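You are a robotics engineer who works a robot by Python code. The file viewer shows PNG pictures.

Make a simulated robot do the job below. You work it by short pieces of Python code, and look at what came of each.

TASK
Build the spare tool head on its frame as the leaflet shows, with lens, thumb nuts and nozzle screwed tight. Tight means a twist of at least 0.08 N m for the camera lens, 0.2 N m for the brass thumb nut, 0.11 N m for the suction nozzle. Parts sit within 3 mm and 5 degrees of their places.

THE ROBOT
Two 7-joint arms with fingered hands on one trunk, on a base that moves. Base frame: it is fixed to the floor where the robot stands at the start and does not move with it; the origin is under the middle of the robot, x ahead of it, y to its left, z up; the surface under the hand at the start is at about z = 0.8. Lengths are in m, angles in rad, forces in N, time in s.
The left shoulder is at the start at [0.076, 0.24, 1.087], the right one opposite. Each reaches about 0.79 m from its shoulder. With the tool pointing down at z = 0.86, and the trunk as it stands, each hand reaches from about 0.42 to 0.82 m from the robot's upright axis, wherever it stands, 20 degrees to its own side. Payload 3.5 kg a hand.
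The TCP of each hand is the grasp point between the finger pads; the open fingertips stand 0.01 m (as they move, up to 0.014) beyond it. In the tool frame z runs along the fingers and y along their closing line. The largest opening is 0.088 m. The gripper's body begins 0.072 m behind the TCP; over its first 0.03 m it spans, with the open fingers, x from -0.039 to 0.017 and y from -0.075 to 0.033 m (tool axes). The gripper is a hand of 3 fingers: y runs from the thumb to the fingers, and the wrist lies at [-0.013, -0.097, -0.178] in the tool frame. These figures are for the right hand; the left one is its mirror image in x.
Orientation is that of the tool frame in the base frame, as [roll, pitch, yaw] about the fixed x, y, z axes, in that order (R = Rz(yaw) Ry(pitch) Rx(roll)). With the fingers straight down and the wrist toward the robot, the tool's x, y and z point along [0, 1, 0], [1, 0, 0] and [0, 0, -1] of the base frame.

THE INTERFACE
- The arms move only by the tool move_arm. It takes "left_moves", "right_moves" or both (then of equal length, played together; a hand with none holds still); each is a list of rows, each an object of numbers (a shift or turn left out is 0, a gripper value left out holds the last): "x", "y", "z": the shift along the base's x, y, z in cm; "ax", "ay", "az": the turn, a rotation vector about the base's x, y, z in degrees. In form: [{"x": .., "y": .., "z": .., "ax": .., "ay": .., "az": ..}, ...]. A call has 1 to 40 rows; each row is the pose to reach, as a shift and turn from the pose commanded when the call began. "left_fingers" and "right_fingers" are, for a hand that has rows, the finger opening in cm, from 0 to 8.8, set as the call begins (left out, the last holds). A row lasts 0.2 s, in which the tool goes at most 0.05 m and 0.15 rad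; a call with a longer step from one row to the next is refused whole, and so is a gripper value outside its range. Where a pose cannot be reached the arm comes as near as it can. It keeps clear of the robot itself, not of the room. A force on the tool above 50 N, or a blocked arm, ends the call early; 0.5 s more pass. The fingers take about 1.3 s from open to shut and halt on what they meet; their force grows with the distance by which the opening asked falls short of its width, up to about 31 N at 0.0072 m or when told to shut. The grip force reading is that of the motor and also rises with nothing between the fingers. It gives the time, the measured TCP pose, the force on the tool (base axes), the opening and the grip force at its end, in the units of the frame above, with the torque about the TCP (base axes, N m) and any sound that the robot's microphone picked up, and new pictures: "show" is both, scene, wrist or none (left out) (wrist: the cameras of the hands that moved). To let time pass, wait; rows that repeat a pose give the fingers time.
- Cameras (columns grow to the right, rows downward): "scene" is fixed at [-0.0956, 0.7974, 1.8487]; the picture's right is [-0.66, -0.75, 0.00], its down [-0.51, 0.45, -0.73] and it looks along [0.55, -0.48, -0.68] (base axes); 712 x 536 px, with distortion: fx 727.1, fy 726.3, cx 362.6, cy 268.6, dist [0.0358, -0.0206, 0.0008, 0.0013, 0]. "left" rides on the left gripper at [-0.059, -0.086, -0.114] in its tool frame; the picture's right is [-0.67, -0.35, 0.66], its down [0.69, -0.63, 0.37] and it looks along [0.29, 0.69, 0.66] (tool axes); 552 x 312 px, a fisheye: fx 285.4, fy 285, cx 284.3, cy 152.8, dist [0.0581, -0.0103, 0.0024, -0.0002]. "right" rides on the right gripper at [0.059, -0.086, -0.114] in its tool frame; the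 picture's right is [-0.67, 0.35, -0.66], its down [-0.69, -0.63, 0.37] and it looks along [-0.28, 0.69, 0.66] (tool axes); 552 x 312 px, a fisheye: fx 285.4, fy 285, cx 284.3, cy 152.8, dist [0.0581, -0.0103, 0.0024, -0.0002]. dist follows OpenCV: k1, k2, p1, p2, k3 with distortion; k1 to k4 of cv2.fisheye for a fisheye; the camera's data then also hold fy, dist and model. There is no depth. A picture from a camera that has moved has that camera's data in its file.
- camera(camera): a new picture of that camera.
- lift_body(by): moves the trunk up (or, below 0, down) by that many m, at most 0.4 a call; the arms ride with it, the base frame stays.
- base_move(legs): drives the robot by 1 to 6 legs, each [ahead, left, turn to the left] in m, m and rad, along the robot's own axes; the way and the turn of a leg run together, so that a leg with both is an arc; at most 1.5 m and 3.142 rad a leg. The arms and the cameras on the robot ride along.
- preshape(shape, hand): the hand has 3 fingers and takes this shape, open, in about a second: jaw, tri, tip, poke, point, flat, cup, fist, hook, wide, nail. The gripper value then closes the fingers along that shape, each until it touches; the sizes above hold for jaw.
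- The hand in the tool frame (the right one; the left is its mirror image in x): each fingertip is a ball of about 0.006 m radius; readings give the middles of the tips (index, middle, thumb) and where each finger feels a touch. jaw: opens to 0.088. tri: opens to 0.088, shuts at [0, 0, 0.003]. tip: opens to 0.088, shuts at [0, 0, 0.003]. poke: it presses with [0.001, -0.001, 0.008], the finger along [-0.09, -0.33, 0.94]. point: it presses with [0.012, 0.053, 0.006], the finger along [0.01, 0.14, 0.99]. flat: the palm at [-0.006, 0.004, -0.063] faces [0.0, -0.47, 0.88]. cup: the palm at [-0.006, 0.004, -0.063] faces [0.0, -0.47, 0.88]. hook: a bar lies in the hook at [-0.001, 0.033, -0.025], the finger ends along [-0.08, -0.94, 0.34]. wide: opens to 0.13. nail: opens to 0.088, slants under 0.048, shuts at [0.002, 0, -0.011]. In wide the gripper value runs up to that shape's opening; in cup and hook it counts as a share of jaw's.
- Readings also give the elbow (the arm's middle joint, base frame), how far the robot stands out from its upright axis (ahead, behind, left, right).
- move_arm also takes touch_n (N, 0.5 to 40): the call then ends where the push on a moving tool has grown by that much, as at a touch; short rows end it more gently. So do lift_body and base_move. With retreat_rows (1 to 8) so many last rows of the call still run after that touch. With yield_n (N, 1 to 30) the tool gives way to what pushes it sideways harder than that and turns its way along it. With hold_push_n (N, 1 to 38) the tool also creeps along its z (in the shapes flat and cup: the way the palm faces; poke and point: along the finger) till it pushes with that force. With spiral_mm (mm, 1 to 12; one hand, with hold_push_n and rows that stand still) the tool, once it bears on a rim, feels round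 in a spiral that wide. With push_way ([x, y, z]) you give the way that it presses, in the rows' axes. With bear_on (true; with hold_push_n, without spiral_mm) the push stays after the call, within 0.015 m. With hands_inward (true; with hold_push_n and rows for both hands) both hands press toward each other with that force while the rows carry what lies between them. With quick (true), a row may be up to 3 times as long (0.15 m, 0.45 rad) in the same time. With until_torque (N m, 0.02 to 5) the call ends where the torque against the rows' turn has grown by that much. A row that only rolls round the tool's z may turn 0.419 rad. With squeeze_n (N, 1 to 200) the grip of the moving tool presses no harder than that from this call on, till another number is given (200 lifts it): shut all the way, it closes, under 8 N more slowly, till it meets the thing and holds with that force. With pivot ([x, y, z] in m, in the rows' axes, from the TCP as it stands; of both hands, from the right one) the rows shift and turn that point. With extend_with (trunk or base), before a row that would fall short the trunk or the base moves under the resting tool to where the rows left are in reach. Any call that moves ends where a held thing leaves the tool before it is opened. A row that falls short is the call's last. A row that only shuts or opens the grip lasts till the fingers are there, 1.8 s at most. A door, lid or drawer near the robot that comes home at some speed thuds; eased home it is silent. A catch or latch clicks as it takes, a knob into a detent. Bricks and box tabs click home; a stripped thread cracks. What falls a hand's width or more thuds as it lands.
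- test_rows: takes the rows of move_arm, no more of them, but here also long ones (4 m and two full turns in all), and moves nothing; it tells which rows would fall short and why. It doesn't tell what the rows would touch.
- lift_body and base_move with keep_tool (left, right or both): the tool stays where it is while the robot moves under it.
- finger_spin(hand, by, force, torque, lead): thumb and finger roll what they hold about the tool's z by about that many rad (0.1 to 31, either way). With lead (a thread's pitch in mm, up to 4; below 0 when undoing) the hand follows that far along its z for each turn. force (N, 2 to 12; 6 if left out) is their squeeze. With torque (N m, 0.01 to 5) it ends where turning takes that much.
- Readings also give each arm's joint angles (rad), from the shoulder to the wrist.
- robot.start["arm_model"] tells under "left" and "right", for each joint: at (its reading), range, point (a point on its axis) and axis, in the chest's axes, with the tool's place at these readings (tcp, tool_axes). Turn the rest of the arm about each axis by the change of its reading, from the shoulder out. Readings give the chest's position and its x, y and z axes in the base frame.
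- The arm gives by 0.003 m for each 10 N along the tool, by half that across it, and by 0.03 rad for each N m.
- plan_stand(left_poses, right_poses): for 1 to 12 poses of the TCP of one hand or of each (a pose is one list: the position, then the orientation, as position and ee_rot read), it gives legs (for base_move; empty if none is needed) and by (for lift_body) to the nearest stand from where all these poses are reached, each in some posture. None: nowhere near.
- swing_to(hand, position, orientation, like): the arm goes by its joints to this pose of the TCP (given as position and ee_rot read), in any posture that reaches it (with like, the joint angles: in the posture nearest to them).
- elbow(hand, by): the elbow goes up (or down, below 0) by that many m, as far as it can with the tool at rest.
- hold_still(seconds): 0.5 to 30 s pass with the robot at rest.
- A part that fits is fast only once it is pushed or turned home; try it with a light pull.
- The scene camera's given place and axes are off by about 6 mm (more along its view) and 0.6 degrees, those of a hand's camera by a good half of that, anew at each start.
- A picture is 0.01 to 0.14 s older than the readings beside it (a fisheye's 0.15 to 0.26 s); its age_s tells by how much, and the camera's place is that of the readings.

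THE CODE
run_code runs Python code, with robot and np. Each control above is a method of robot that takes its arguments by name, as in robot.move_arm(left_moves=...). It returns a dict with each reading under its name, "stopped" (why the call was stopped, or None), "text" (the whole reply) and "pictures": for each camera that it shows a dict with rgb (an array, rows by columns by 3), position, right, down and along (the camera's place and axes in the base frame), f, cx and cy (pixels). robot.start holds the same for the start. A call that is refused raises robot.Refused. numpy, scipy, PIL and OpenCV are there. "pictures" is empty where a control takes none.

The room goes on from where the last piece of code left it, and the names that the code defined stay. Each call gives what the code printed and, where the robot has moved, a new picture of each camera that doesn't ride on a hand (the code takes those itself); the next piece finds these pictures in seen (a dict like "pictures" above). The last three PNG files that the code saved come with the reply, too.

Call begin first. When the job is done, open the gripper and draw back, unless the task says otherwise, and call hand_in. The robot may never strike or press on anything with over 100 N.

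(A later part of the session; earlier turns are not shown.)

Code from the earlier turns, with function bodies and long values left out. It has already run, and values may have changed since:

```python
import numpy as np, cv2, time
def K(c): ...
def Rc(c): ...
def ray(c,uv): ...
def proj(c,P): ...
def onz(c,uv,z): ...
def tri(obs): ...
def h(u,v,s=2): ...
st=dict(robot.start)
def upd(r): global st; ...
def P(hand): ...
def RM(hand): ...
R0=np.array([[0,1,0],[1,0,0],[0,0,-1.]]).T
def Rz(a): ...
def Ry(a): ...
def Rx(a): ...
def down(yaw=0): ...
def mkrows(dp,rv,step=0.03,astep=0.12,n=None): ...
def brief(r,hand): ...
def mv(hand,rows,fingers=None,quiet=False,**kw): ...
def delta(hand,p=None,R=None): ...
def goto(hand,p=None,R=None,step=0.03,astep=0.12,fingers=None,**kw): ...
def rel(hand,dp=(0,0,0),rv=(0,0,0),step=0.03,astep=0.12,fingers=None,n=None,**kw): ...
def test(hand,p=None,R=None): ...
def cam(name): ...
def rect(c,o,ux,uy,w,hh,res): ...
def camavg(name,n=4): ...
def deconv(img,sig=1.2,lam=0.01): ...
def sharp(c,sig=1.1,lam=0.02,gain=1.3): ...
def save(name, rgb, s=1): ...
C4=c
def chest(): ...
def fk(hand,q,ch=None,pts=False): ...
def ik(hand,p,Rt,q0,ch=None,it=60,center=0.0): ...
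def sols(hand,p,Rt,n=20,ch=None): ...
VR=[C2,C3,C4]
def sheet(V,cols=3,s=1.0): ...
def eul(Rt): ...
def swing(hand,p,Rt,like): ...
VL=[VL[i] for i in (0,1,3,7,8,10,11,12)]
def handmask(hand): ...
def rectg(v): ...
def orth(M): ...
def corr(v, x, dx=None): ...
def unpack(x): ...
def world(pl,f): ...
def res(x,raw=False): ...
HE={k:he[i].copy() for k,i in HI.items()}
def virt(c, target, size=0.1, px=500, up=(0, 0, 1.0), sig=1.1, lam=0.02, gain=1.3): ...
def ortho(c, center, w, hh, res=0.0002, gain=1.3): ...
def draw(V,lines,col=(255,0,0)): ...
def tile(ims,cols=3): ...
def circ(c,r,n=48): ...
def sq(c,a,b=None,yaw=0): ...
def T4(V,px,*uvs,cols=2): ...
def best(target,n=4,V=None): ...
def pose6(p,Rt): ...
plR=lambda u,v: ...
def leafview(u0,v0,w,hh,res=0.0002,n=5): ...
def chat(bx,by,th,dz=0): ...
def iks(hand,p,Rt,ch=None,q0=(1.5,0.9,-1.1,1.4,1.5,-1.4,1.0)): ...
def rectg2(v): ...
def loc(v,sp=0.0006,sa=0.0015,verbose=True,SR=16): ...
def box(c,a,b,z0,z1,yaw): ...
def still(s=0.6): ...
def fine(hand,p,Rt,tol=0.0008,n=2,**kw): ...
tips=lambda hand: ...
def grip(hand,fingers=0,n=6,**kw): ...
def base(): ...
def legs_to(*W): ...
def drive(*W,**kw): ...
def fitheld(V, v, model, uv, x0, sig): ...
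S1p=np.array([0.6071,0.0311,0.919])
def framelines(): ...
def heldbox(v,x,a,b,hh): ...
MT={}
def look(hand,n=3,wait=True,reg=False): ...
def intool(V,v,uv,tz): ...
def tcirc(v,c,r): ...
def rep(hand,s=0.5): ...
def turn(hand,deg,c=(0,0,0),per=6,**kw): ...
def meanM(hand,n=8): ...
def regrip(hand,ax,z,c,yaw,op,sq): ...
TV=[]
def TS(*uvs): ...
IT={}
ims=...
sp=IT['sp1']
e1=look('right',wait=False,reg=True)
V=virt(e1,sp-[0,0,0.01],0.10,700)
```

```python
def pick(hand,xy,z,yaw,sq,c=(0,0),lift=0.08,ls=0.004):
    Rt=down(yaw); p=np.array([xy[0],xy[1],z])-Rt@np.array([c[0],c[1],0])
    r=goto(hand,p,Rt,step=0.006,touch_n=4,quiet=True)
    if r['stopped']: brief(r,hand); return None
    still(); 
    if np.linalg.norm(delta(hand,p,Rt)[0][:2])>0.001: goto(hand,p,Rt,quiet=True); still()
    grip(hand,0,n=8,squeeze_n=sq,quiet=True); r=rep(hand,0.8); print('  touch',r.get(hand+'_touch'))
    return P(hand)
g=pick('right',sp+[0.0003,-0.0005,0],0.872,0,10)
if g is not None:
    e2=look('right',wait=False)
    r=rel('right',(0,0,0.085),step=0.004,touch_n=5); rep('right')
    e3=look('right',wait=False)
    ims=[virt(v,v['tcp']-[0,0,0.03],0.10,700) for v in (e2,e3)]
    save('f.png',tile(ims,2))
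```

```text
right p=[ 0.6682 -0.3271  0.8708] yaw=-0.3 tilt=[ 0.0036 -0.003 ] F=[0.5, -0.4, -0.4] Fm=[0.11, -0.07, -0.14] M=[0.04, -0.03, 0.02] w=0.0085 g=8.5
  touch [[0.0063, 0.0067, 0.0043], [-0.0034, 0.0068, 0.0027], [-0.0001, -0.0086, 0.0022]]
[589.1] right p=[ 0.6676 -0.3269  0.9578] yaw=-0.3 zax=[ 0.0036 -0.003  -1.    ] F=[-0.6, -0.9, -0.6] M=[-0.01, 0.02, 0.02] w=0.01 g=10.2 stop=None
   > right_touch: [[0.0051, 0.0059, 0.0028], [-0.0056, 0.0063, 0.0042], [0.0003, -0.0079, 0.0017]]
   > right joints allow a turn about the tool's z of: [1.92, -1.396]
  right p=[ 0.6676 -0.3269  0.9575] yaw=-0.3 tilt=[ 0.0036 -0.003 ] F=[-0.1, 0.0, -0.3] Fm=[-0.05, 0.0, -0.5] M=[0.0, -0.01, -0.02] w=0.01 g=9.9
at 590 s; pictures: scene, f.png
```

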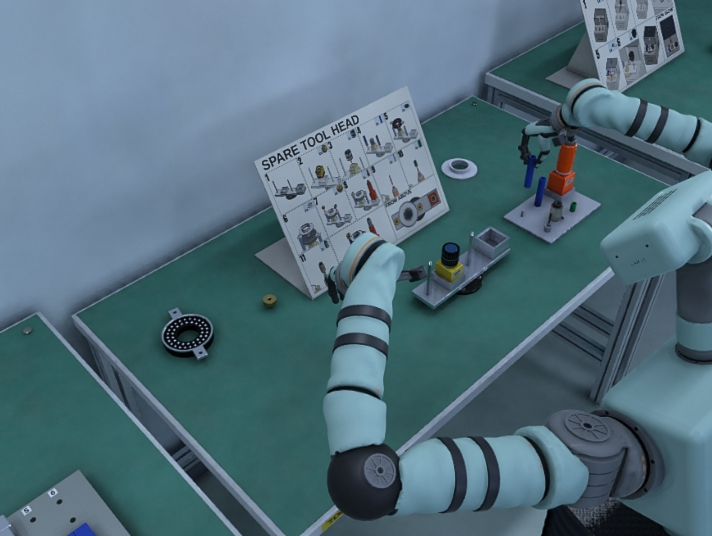

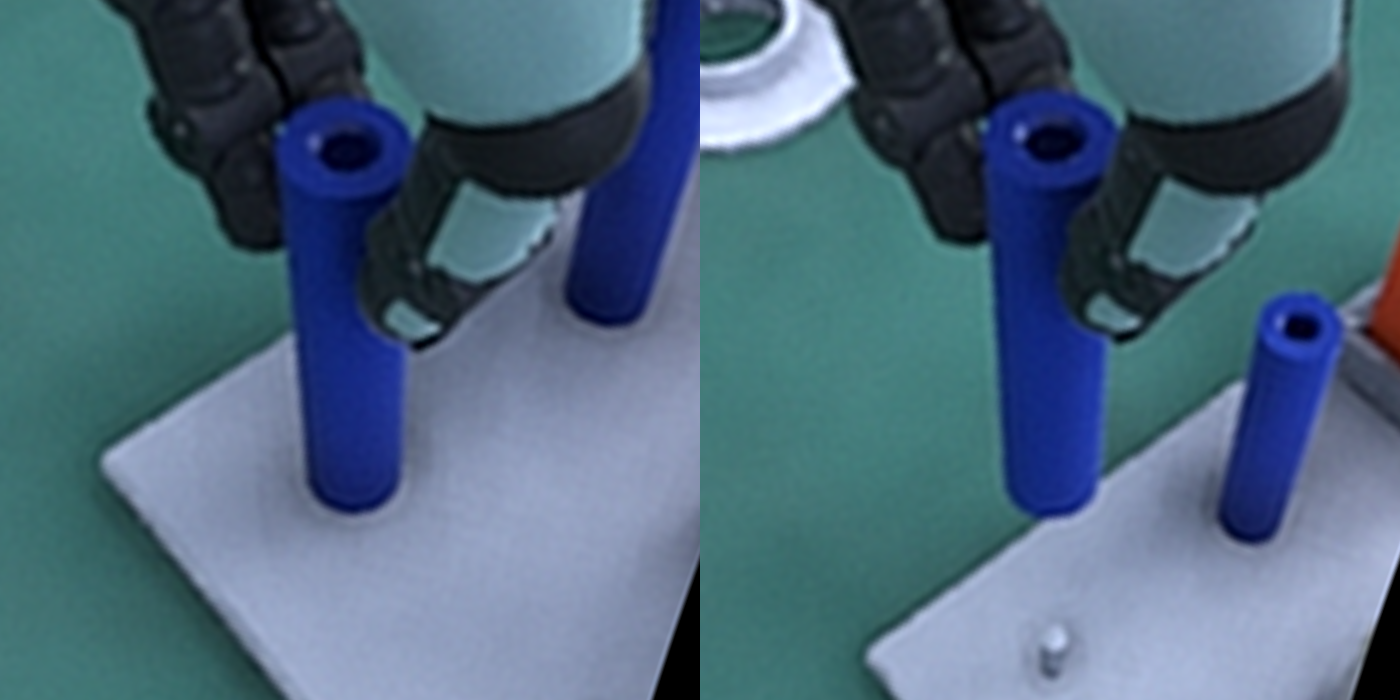

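```python
def planned(hand,p,Rt):
    t=np.array([-0.059 if hand=='left' else 0.059,-0.086,-0.1137]); d=dict(VL[0] if hand=='left' else VR[0])
    d['position']=np.array(p)+Rt@t; d['right'],d['down'],d['along']=(Rt@MT[hand][1]).T; return d
Ro=Rz(-75)@Ry(-20)@R0; po=np.array([0.67,0.16,0.93])
pc=planned('left',po,Ro); print(pc['position'],proj(pc,[(0.607,0.031,0.92),(0.607,0.031,1.0),(0.615,-0.092,0.92),(0.615,-0.092,1.0)]))
print(iks('left',po,Ro,q0=st['left_joint angles']))
Ro=Rz(-70)@Ry(-30)@R0; po=np.array([0.68,0.15,0.95])
pc=planned('left',po,Ro); print(pc['position'],proj(pc,[(0.607,0.031,0.92),(0.607,0.031,1.0),(0.615,-0.092,0.92),(0.615,-0.092,1.0)]))
print(iks('left',po,Ro,q0=st['left_joint angles']))
for yaw in (0,20,35): print(iks('right',(0.607,0.031,1.0),down(yaw),q0=st['right_joint angles']))
```

```text
[0.582  0.2604 1.0074] [[362.0178  54.3432]
 [291.7173 -15.4357]
 [340.4435  25.4649]
 [292.3803 -21.0606]]
(array([ 1.37,  0.72, -0.14,  1.17,  2.17, -1.86, -0.22]), np.float64(0.0), np.float64(0.7), array([0.4 , 0.35, 0.92]))
[0.5796 0.2532 1.0055] [[414.3401  77.5196]
 [343.6458   2.6287]
 [394.0207  45.677 ]
 [346.0631  -3.5654]]
(array([ 1.32,  0.66, -0.01,  1.24,  2.08, -1.72, -0.24]), np.float64(0.0), np.float64(0.79), array([0.39, 0.34, 0.9 ]))
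(array([ 2.22,  0.62, -1.29,  1.42,  1.89, -1.86,  1.88]), np.float64(0.0), np.float64(0.75), array([ 0.41, -0.25,  1.13]))
(array([ 2.09,  0.67, -1.12,  1.47,  1.82, -1.74,  1.46]), np.float64(0.0), np.float64(0.88), array([ 0.42, -0.27,  1.1 ]))
(array([ 2.  ,  0.67, -1.  ,  1.45,  1.84, -1.67,  1.12]), np.float64(0.0), np.float64(0.96), array([ 0.43, -0.28,  1.08]))
at 590 s; pictures: none, as the robot has not moved
```

```python
Ro=Rz(-70)@Ry(-25)@R0; po=np.array([0.68,0.165,0.965])
goto('left',(0.64,0.22,1.0),down(-45),fingers=1.0,squeeze_n=10)
goto('left',po,Ro); print(st['left_elbow'])
goto('right',(0.65,-0.25,1.01),down(10),step=0.02,quiet=True)
goto('right',(0.61,0.0,1.01),down(20),step=0.02,quiet=True)
fine('right',(0.607,0.031,0.997),down(20),step=0.01)
r1=look('right',wait=False,reg=True); l1=look('left',wait=False,reg=True)
T=S1p+[0,0,0.006]
ims=[virt(r1,T,0.05,700),virt(l1,T,0.05,700),virt(r1,T+[0,0,0.035],0.12,700),virt(l1,T+[0,0,0.035],0.12,700)]
save('f.png',tile(ims,2))
```

```text
[591.3] left p=[0.6427 0.2194 0.9978] yaw=-45.0 zax=[ 0.0032  0.0024 -1.    ] F=[-0.5, -0.3, -1.0] M=[0.02, 0.01, 0.01] w=0.0119 g=0.1 stop=None
   > right_touch: [[0.0058, 0.0062, 0.0036], [-0.0052, 0.0063, 0.0047], [0.0001, -0.0078, 0.0023]]
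   > left joints allow a turn about the tool's z of: [0.873, -2.443]
[593.0] left p=[0.6799 0.1679 0.9642] yaw=-69.4 zax=[ 0.1432 -0.4008 -0.9049] F=[0.2, -0.1, -0.4] M=[-0.01, -0.05, 0.04] w=0.0117 g=0.1 stop=None
   > right_touch: [[0.0062, 0.0061, 0.0024], [-0.0058, 0.0064, 0.004], [-0.0004, -0.008, 0.0033]]
   > left joints allow a turn about the tool's z of: [0.698, -2.967]
[0.3752, 0.4055, 0.9812]
[601.7] right p=[0.6064 0.0301 0.9975] yaw=20.0 zax=[-0.0005  0.003  -1.    ] F=[0.7, 1.0, 1.0] M=[-0.01, 0.02, -0.01] w=0.0086 g=9.9 stop=None
   > right_touch: [[0.0054, 0.0061, 0.0038], [-0.005, 0.0052, 0.0039], [-0.0001, -0.0082, 0.0017]]
loc n 34 d mm/mrad [-0.5 -0.2 -0.5  0.6  1.4 -0.4] rms 0.064
loc n 26 d mm/mrad [-0.1 -0.6 -0.   1.4  0.4 -1.3] rms 0.13999999999999999
at 602 s; pictures: scene, f.png
```

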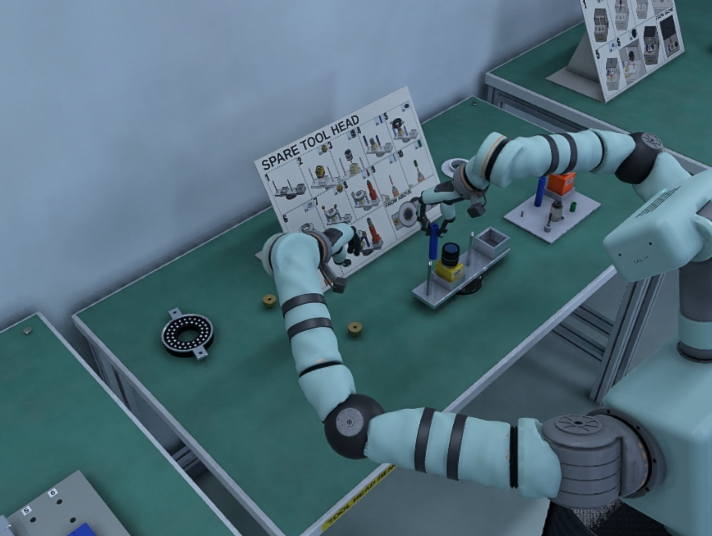

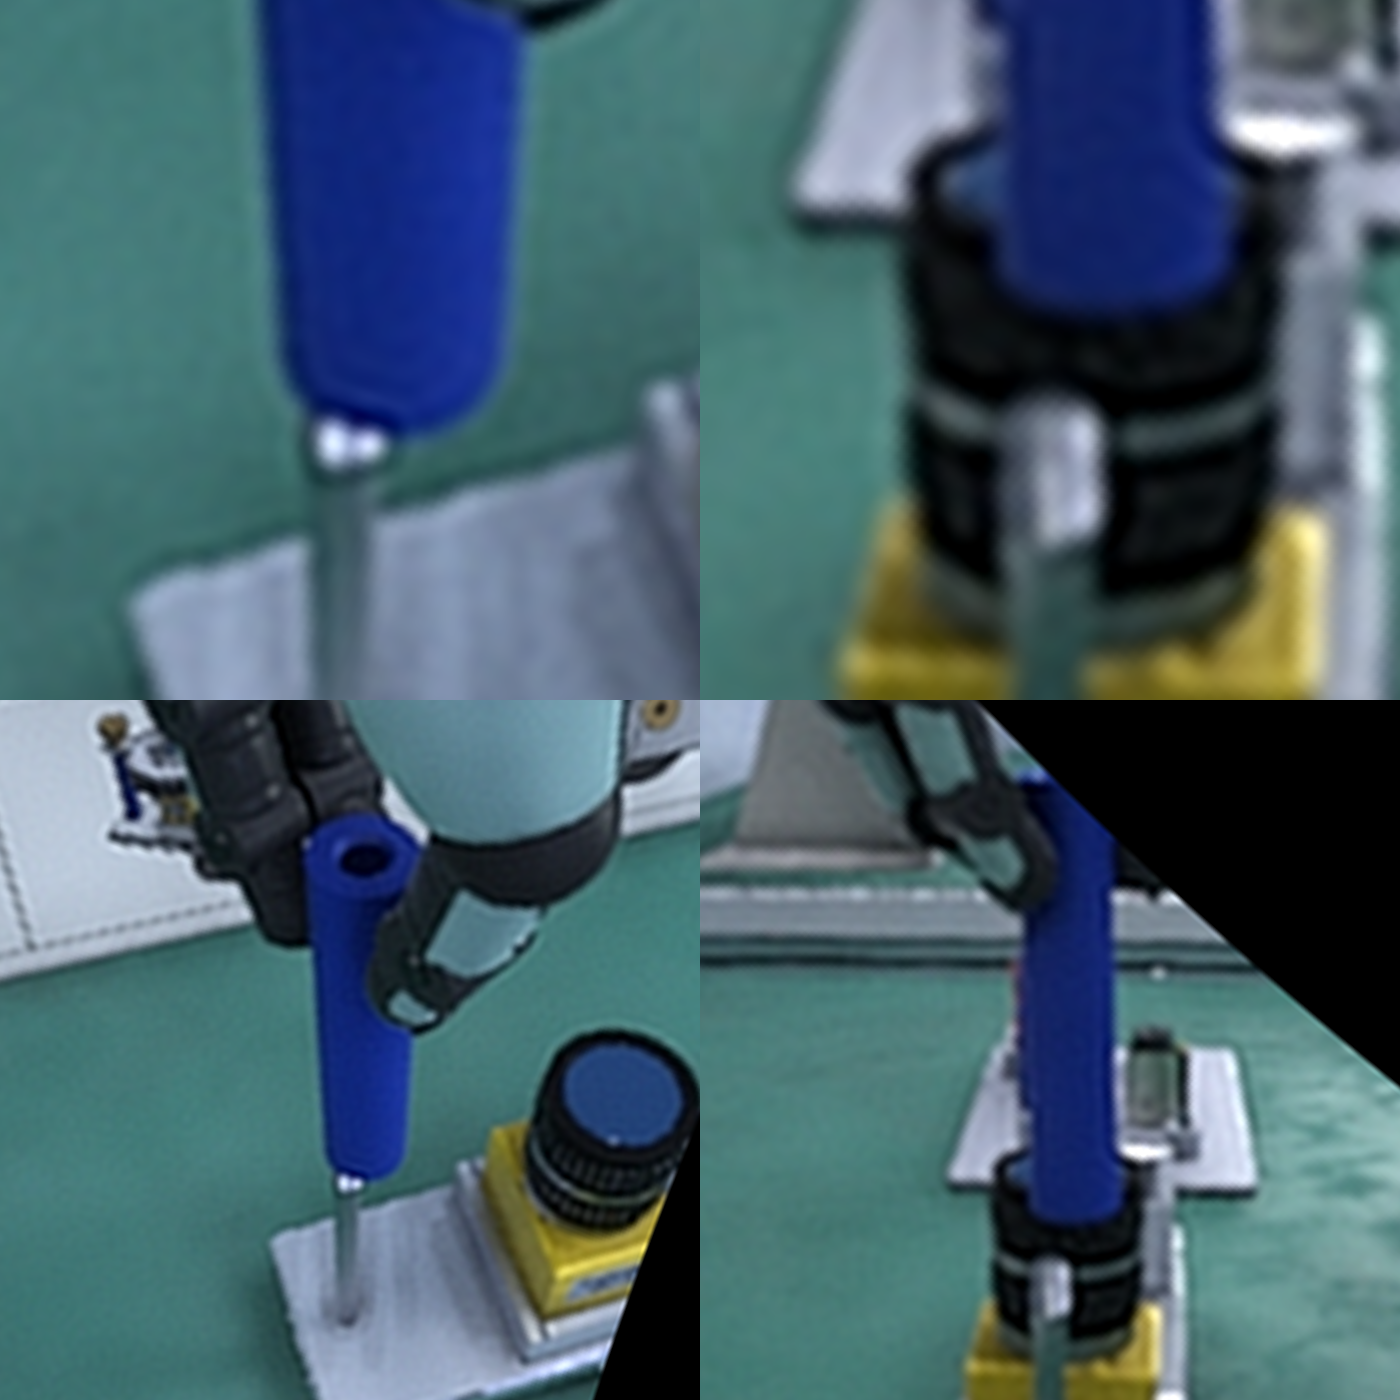

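```python
def axis3d(ls,z):
    N=[];b=[]
    for V,a,c in ls:
        nn=np.cross(ray(V,a),ray(V,c)); nn/=np.linalg.norm(nn); N.append(nn); b.append(nn@V['position'])
    N=np.array(N);b=np.array(b)
    f=lambda zz:np.r_[np.linalg.lstsq(N[:,:2],b-N[:,2]*zz,rcond=None)[0],zz]
    p=f(z); d=f(z+1)-p; return p,d/np.linalg.norm(d)
def edges(V,rows,score,x0,x1):
    im=V['rgb'].astype(float); out=[]
    for y in rows:
        s=score(im[y-3:y+4].mean(0)); xs=np.arange(len(s)); g=np.gradient(cv2.GaussianBlur(s[None],(0,0),3)[0])
        m=(x0+x1)//2; a=x0+np.argmax(g[x0:m]); b=m+np.argmin(g[m:x1]); out.append((y,a,b,(a+b)/2))
    return np.array(out)
blue=lambda c:(c[...,2]-c[...,1])/(c.sum(-1)+30)
print(edges(ims[2],[200,230,350,380,410,430],blue,290,440)); print(edges(ims[3],[230,260,300,340,380,420,490],blue,310,440))
p,d=axis3d([(ims[2],(363.5,158),(367,440)),(ims[3],(368,230),(375,500))],0.932); print(p,d)
ps,ds=axis3d([(ims[0],(349,480),(341,690)),(ims[1],(351,480),(350,690))],0.92); print(ps,ds)
```

```text
[[200.  302.  397.  349.5]
 [230.  305.  375.  340. ]
 [350.  320.  410.  365. ]
 [380.  322.  408.  365. ]
 [410.  323.  406.  364.5]
 [430.  325.  406.  365.5]]
[[230.  327.  409.  368. ]
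 [260.  324.  413.  368.5]
 [300.  319.  411.  365. ]
 [340.  318.  412.  365. ]
 [380.  320.  410.  365. ]
 [420.  334.  412.  373. ]
 [490.  320.  430.  375. ]]
[0.6029 0.0287 0.932 ] [0.0276 0.0134 0.9995]
[0.607  0.0309 0.92  ] [-0.0019 -0.0173  0.9998]
at 602 s; pictures: none, as the robot has not moved
```

```python
def fix(hand,foot,d,shift,n=3,**kw):
    rv=np.cross(d,[0,0,1.]); pv=np.array(foot)-P(hand)
    return mv(hand,mkrows(shift,rv,n=n),pivot=[float(x) for x in pv],quiet=True,**kw)
fix('right',p,d,np.r_[(ps-p)[:2],-0.004]); rep('right',0.8)
def two(T,size=0.05,px=600,reg=True):
    global r1,l1
    r1=look('right',wait=True,reg=reg); l1=look('left',wait=False,reg=reg)
    return [virt(r1,T,size,px),virt(l1,T,size,px)]
def vline(V,p,z0,z1,col=(255,0,0)): return draw(V,[[(p[0],p[1],z0),(p[0],p[1],z1)]],col)
ims=two(T)
ims+= [virt(r1,T+[0,0,0.035],0.11,600),virt(l1,T+[0,0,0.035],0.11,600)]
save('f.png',tile([vline(V,ps,0.83,1.02) for V in ims],2))
```

```text
right p=[0.6095 0.0315 0.9939] yaw=19.9 tilt=[0.0309 0.0133] F=[0.6, 1.1, -0.3] Fm=[-0.01, -0.16, -0.33] M=[-0.01, 0.0, 0.02] w=0.0086 g=10.0
loc n 34 d mm/mrad [-0.6 -0.4 -0.5  0.5  1.  -0.7] rms 0.062
loc n 26 d mm/mrad [-0.1 -0.7 -0.   1.4  0.4 -1.2] rms 0.142
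at 604 s; pictures: scene, f.png
```

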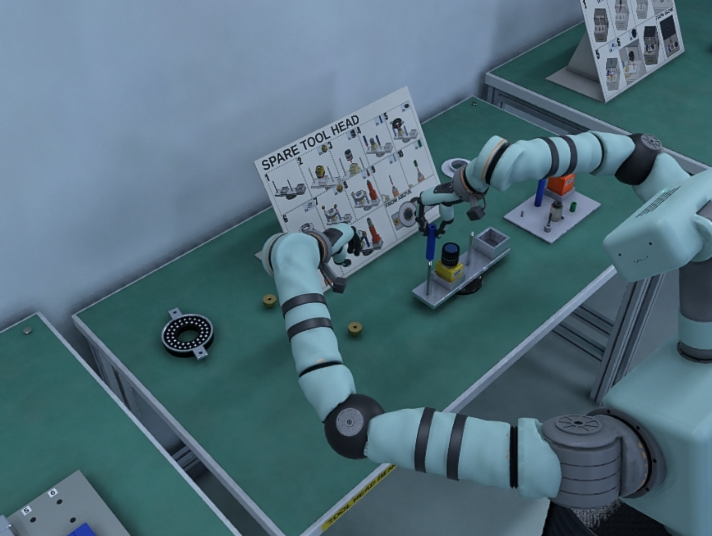

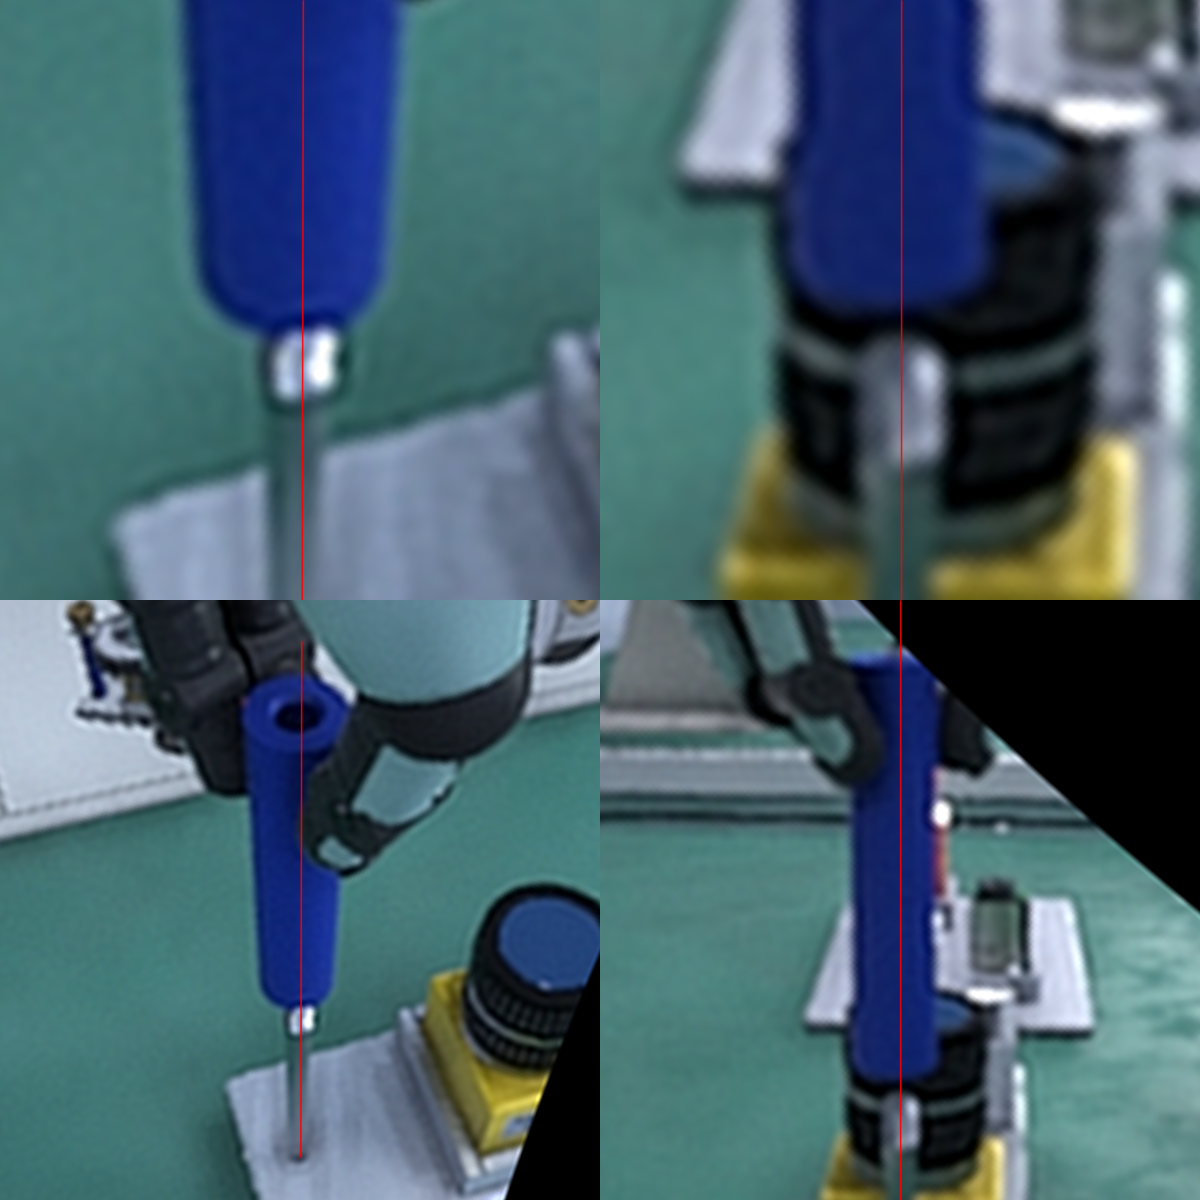

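```python
def sh2(Vs,dus,mmpx):
    return np.r_[np.linalg.solve(np.array([V['right'][:2] for V in Vs]),np.array(dus)*mmpx/1000),0]
s=sh2(ims[:2],[10,10],50/600); print(s)
rel('right',s+[0,0,-0.001],quiet=True); rep('right')
ims=two(T); o=[vline(V,ps,0.83,1.02) for V in ims]
r=rel('right',(0,0,-0.02),step=0.001,touch_n=2); rep('right')
ims=two(T); o+=[vline(V,ps,0.83,1.02) for V in ims]
save('f.png',tile(o,2))
```

```text
[-0.0008 -0.0007  0.    ]
  right p=[0.6083 0.0314 0.9926] yaw=19.9 tilt=[0.0312 0.0155] F=[0.2, 0.2, -0.2] Fm=[-0.53, 0.0, -0.75] M=[0.0, 0.04, 0.03] w=0.0099 g=10.2
loc n 35 d mm/mrad [-0.2 -1.1 -0.5  0.4  0.8 -1.8] rms 0.057999999999999996
loc n 26 d mm/mrad [-0.1 -0.7 -0.   1.4  0.4 -1.2] rms 0.13999999999999999
[607.9] right p=[0.6079 0.0308 0.9856] yaw=20.0 zax=[ 0.0305  0.0143 -0.9994] F=[0.4, 0.5, 0.4] M=[0.01, 0.0, 0.0] w=0.0099 g=9.8 stop=stopped in row 8 (right hand): the force on the tool changed by as much as was asked; the commanded pose now lies on the row's line, as far along as the tool got
   > right_touch: [[0.0047, 0.0061, 0.0034], [-0.0047, 0.0062, 0.0034], [-0.0001, -0.0083, 0.0026]]
   > right joints allow a turn about the tool's z of: [1.396, -1.745]
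   > stopped in row 8 (right hand): the force on the tool changed by as much as was asked; the commanded pose now lies on the row's line, as far along as the tool got
  right p=[0.6079 0.0308 0.9856] yaw=20.0 tilt=[0.0305 0.0143] F=[-0.4, -0.3, 0.4] Fm=[0.27, -0.04, 0.13] M=[0.03, 0.0, 0.01] w=0.0099 g=10.0
loc n 34 d mm/mrad [-0.1 -1.1 -0.1 -0.5  0.2 -0.6] rms 0.08000000000000002
loc n 26 d mm/mrad [-0.1 -0.6 -0.1  1.4  0.4 -1.3] rms 0.13799999999999998
at 609 s; pictures: scene, f.png
```

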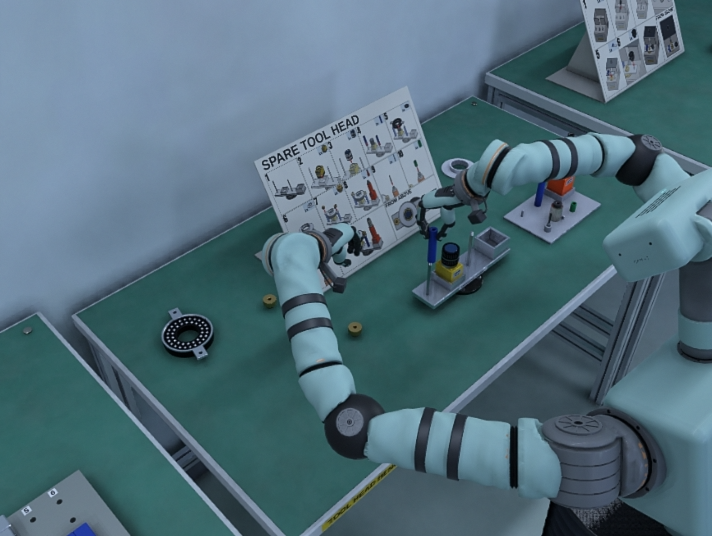

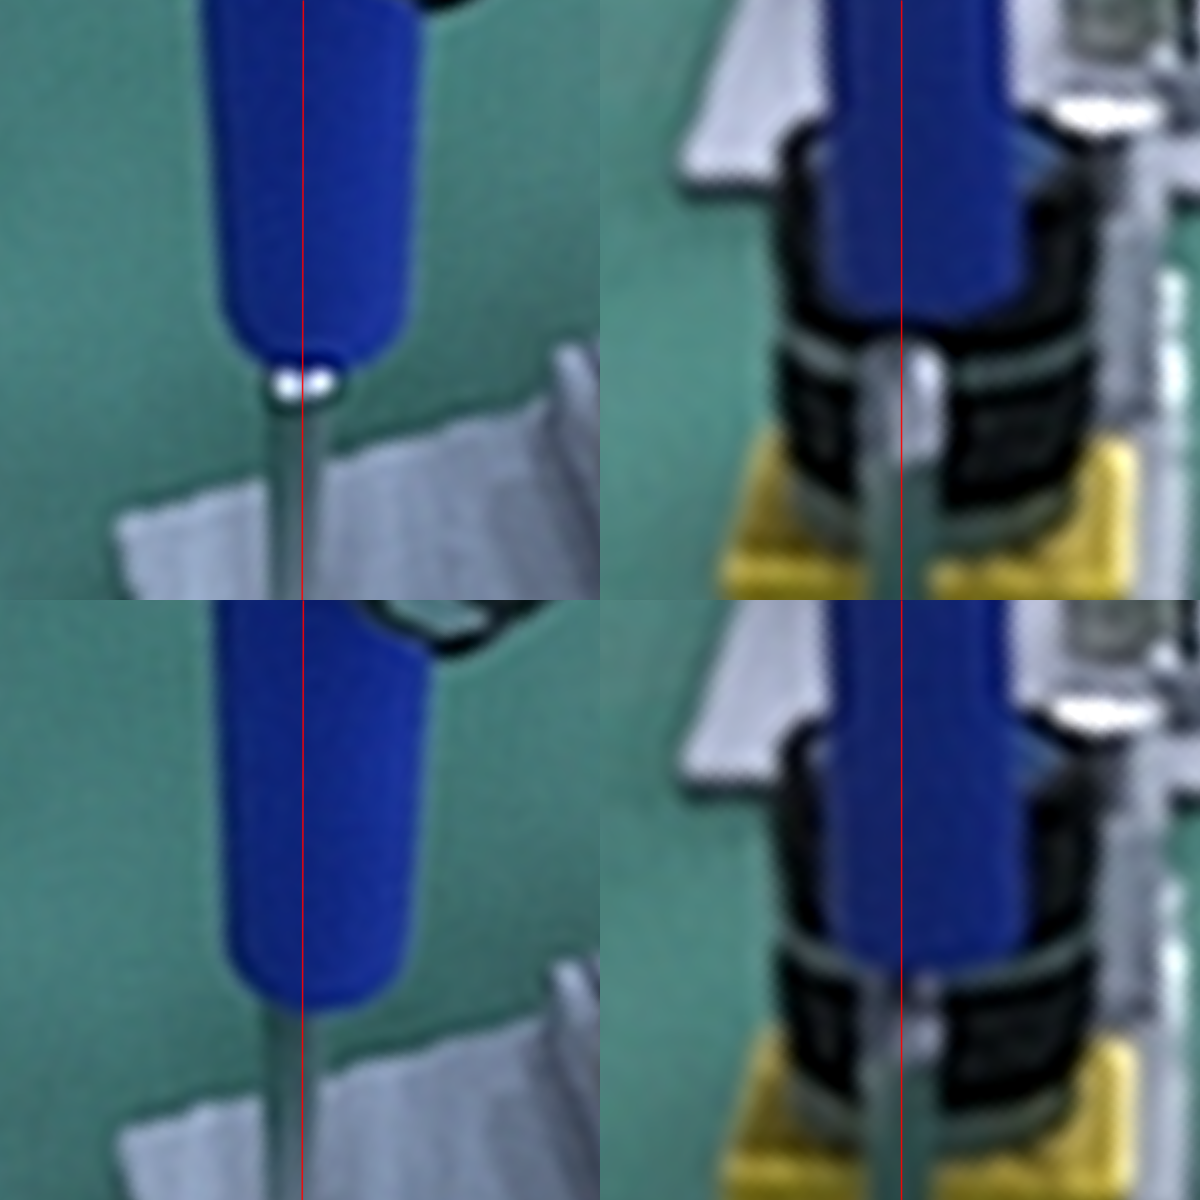

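```python
s=sh2(ims[:2],[-17,-18],50/600); print(s)
rel('right',(0,0,0.002),quiet=True); rep('right')
ims=two(T,reg=False); o=[vline(V,ps,0.83,1.02) for V in ims]
rel('right',s,n=3,quiet=True); rep('right')
ims=two(T,reg=False); o+=[vline(V,ps,0.83,1.02) for V in ims]
save('f.png',tile(o,2))
```

```text
[0.0014 0.0011 0.    ]
  right p=[0.6087 0.0308 0.988 ] yaw=20.0 tilt=[0.0293 0.0149] F=[0.1, -0.4, 0.3] Fm=[-0.3, -0.02, -0.21] M=[0.02, -0.05, 0.02] w=0.0097 g=10.2
  right p=[0.6086 0.0299 0.9877] yaw=20.1 tilt=[0.0311 0.0157] F=[-0.1, -0.5, -0.6] Fm=[0.04, 0.13, 0.09] M=[0.02, 0.01, 0.0] w=0.0093 g=9.9
at 612 s; pictures: scene, f.png
```

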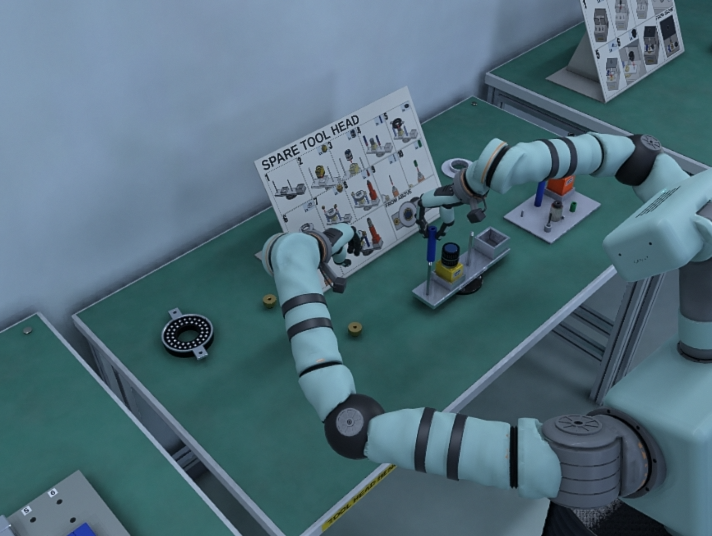

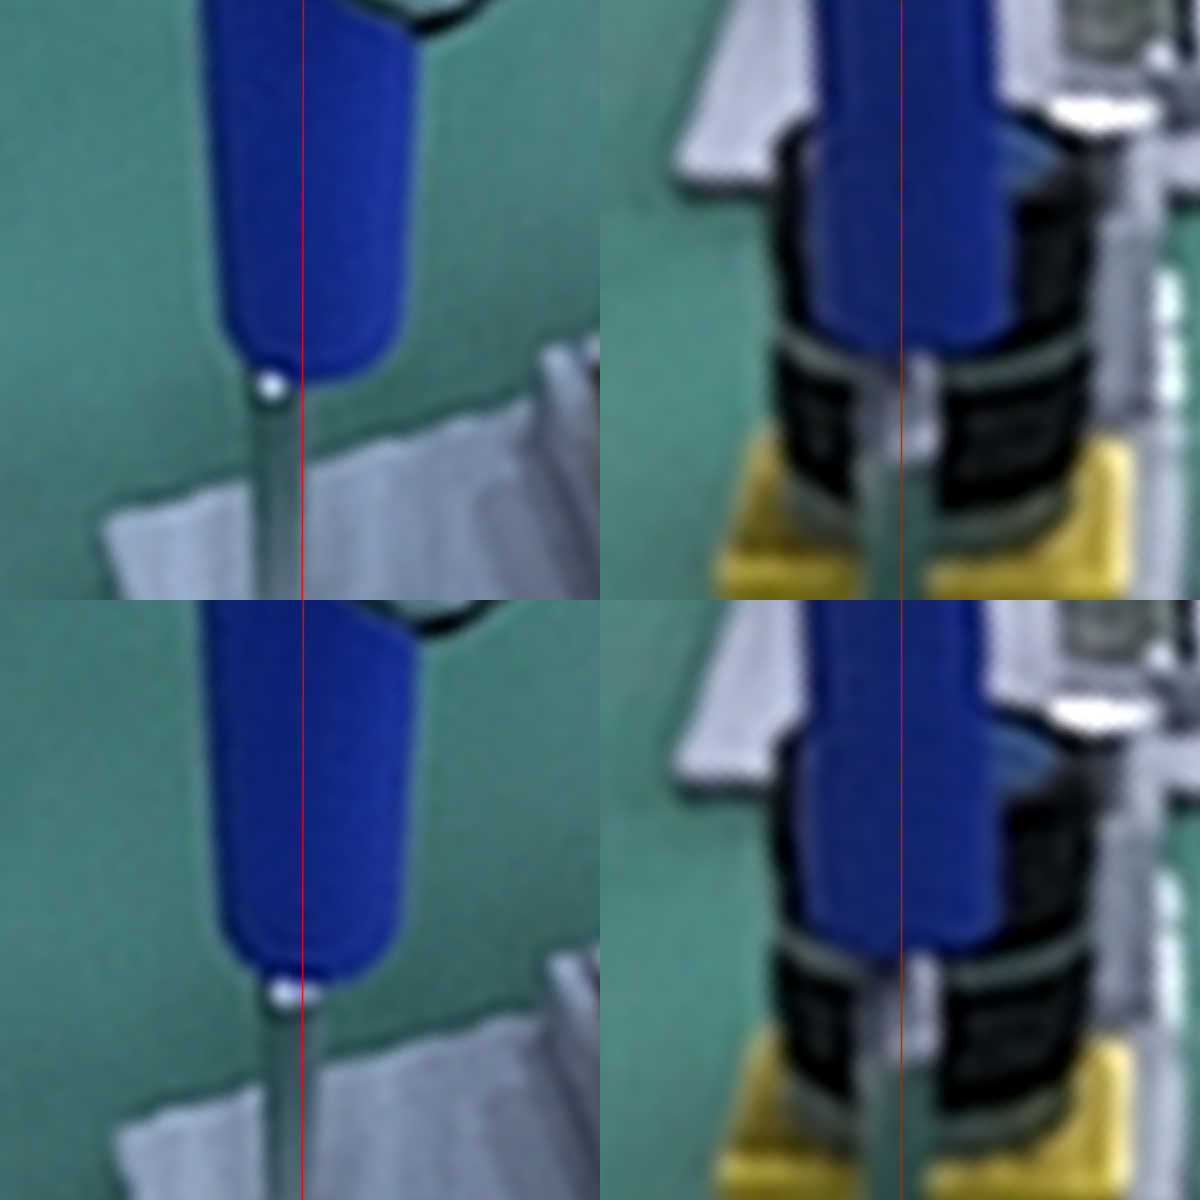

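```python
s=sh2(ims[:2],[-15,-2],50/600); print(s)
rel('right',s,n=3,quiet=True); rep('right')
ims=two(T,reg=False); o=[vline(V,ps,0.83,1.02) for V in ims]
r=rel('right',(0,0,-0.02),step=0.001,touch_n=2); rep('right')
ims=two(T,reg=False); o+=[vline(V,ps,0.83,1.02) for V in ims]
save('f.png',tile(o,2))
```

```text
[-0.      0.0013  0.    ]
  right p=[0.6094 0.033  0.9882] yaw=20.1 tilt=[0.0302 0.0153] F=[-0.5, -0.5, 0.4] Fm=[-0.21, -0.59, -0.29] M=[0.0, 0.01, 0.02] w=0.0093 g=10.7
[618.6] right p=[0.6106 0.0325 0.9686] yaw=20.1 zax=[ 0.0292  0.0149 -0.9995] F=[-0.2, 0.0, -0.1] M=[0.0, -0.01, 0.01] w=0.0092 g=9.3 stop=None
   > right_touch: [[0.0045, 0.0062, 0.0025], [-0.0046, 0.0055, 0.003], [0.0004, -0.0075, 0.0023]]
   > right joints allow a turn about the tool's z of: [1.396, -1.745]
  right p=[0.6106 0.0325 0.9687] yaw=20.1 tilt=[0.0296 0.014 ] F=[0.1, -0.1, 0.7] Fm=[-0.05, -0.17, -0.61] M=[0.02, 0.0, -0.02] w=0.0092 g=10.4
at 620 s; pictures: scene, f.png
```

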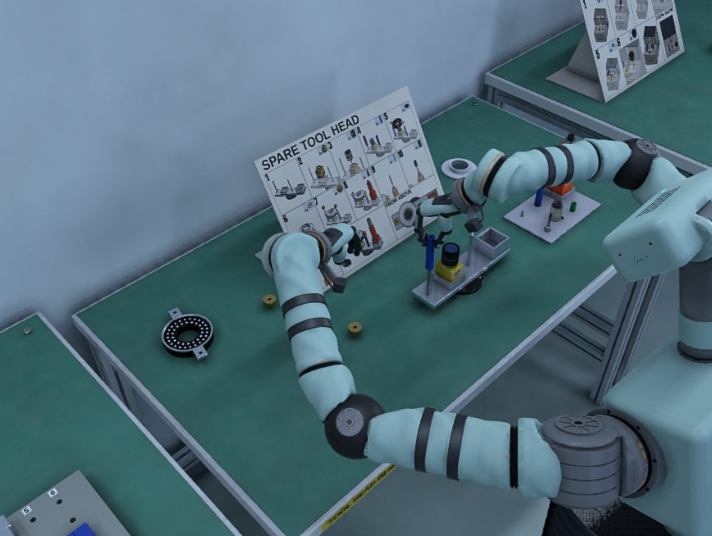

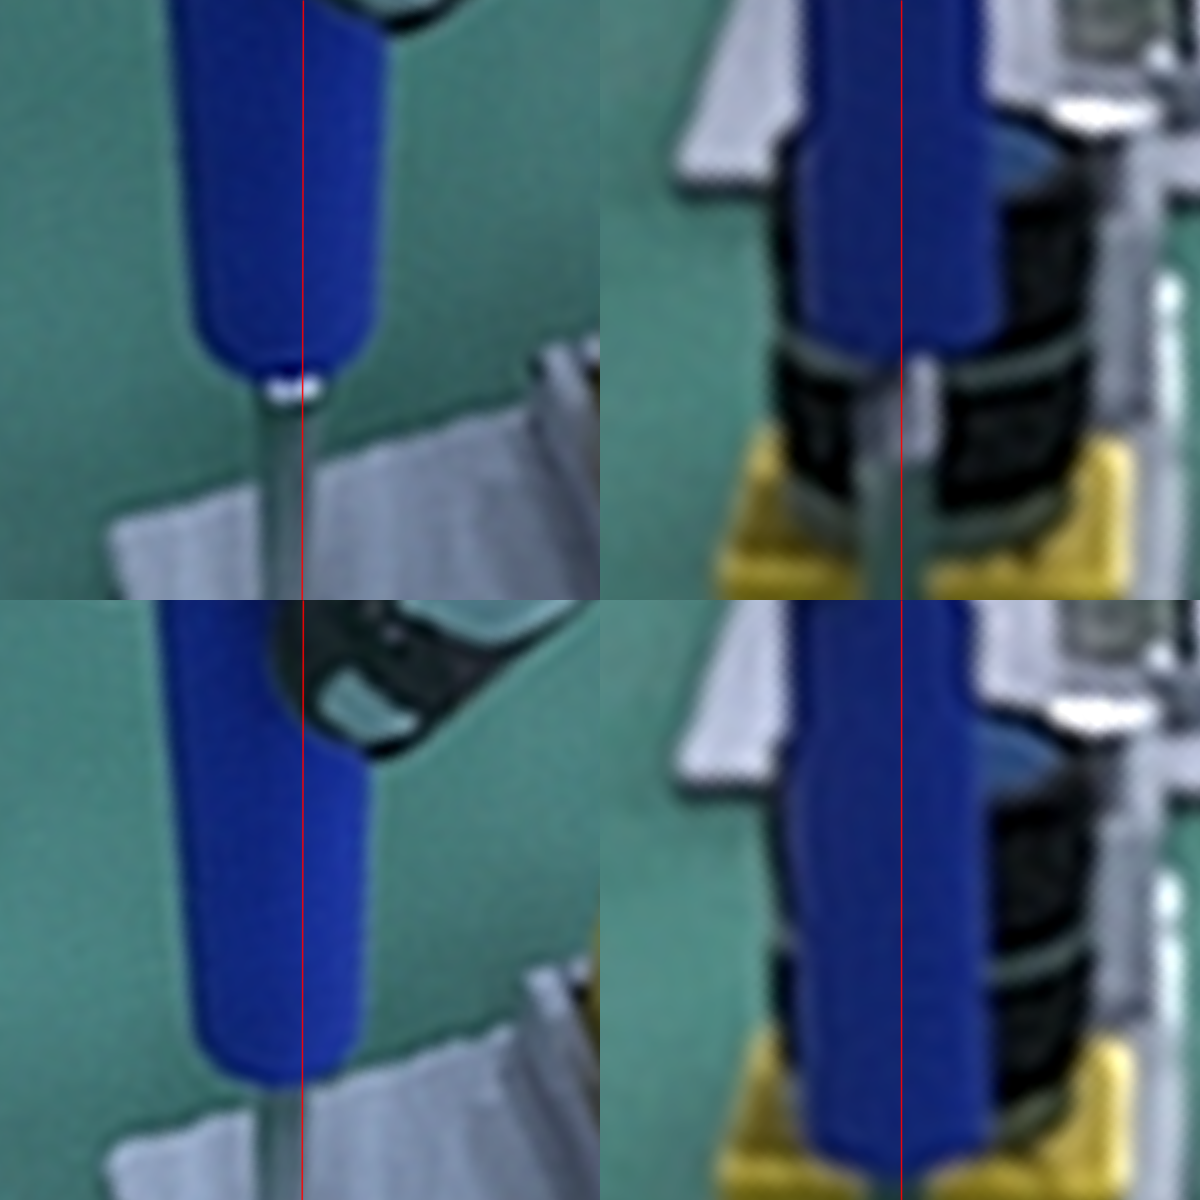

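```python
rel('right',(-0.001,-0.0007,-0.005),n=3,quiet=True)
r=rel('right',(0,0,-0.06),step=0.003,touch_n=4); rep('right')
if not r['stopped']:
    r=rel('right',(0,0,-0.014),step=0.001,touch_n=4); rep('right')
ims=two(S1p-[0,0,0.04],0.13,reg=False)
save('f.png',tile(ims,2))
```

```text
[625.0] right p=[0.6096 0.033  0.9026] yaw=19.9 zax=[ 0.0296  0.0139 -0.9995] F=[0.1, 0.2, -0.4] M=[-0.01, 0.0, 0.0] w=0.0092 g=10.3 stop=None
   > right_touch: [[0.0053, 0.0055, 0.003], [-0.0042, 0.0065, 0.0043], [-0.0001, -0.0084, 0.0016]]
   > right joints allow a turn about the tool's z of: [1.396, -1.92]
  right p=[0.6095 0.0331 0.9026] yaw=19.9 tilt=[0.0296 0.0139] F=[0.5, 0.1, -0.5] Fm=[0.5, -0.07, -0.23] M=[0.0, -0.02, 0.02] w=0.0092 g=10.2
[628.1] right p=[0.6068 0.0315 0.8957] yaw=20.1 zax=[ 0.0302  0.0153 -0.9994] F=[0.7, 2.1, 0.6] M=[0.01, 0.0, 0.01] w=0.0092 g=9.6 stop=stopped in row 10 (right hand): the force on the tool changed by as much as was asked; the commanded pose now lies on the row's line, as far along as the tool got
   > right_touch: [[0.0044, 0.0059, 0.0024], [-0.0042, 0.0056, 0.0039], [-0.0005, -0.0078, 0.0019]]
   > right joints allow a turn about the tool's z of: [1.396, -1.92]
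   > stopped in row 10 (right hand): the force on the tool changed by as much as was asked; the commanded pose now lies on the row's line, as far along as the tool got
  right p=[0.6069 0.0314 0.8956] yaw=20.1 tilt=[0.0302 0.0153] F=[-0.4, 3.6, 1.3] Fm=[-0.04, 2.43, 0.85] M=[0.02, -0.02, -0.03] w=0.0092 g=9.4
at 629 s; pictures: scene, f.png
```

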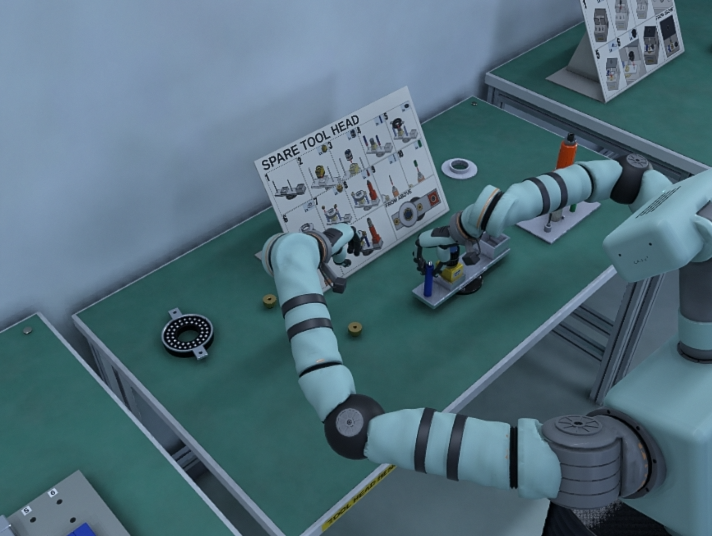

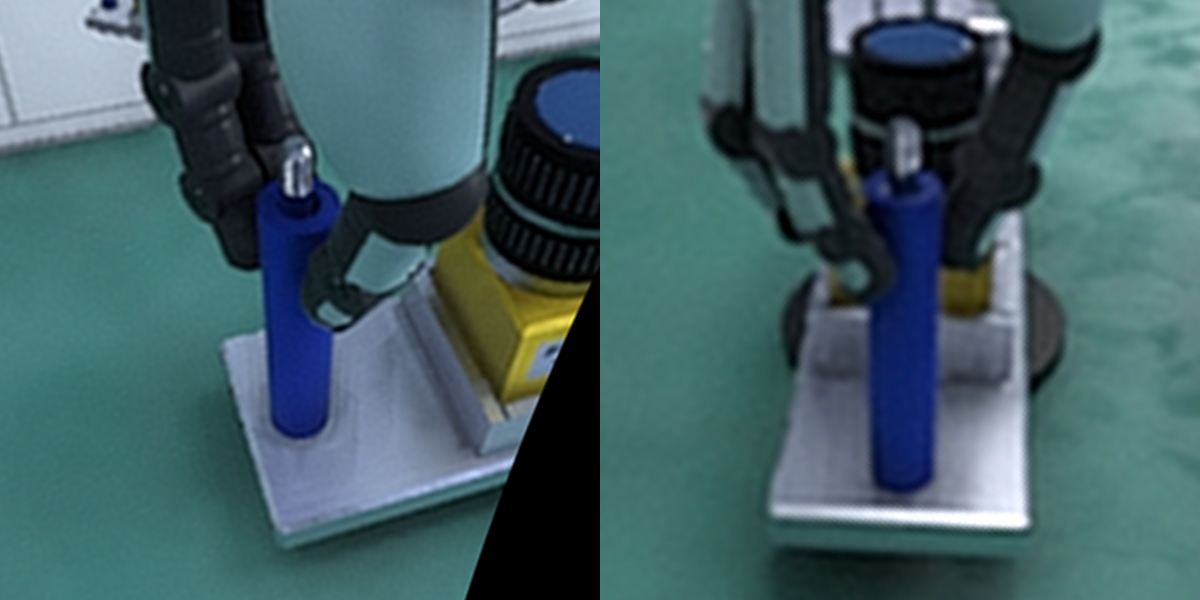

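```python
grip('right',3.2,n=5,quiet=True)
rel('right',(0,0,0.07),step=0.01,quiet=True)
goto('right',(0.64,-0.2,0.98),down(0),step=0.03,quiet=True)
sp=IT['sp2']
goto('right',(0.665,-0.34,0.93),down(-22),step=0.02,quiet=True)
r=goto('right',(sp[0],sp[1],0.908),down(-22),step=0.01,touch_n=4)
fine('right',(sp[0],sp[1],0.905),down(-22),step=0.01)
e1=look('right',wait=False)
V=virt(e1,sp-[0,0,0.01],0.10,700)
s=look('scene',wait=False)
save('f.png',tile([draw(V,[circ(sp,0.0075),circ(sp,0.003),circ((sp[0],sp[1],0.806),0.0075)]+[[t] for t in tips('right')]),virt(s,sp+[0,0,0.07],0.35,700)],2))
```

```text
[640.6] right p=[ 0.6727 -0.3848  0.9068] yaw=-22.3 zax=[-0.     -0.0043 -1.    ] F=[-0.2, 0.5, -0.3] M=[0.02, 0.03, -0.02] w=0.0319 g=0.0 stop=None
   > right joints allow a turn about the tool's z of: [1.745, -1.571]
[643.8] right p=[ 0.6712 -0.384   0.9044] yaw=-21.6 zax=[-0.0089  0.0035 -1.    ] F=[0.1, -0.5, 0.0] M=[0.0, 0.0, 0.01] w=0.0319 g=0.1 stop=None
at 644 s; pictures: scene, f.png
```

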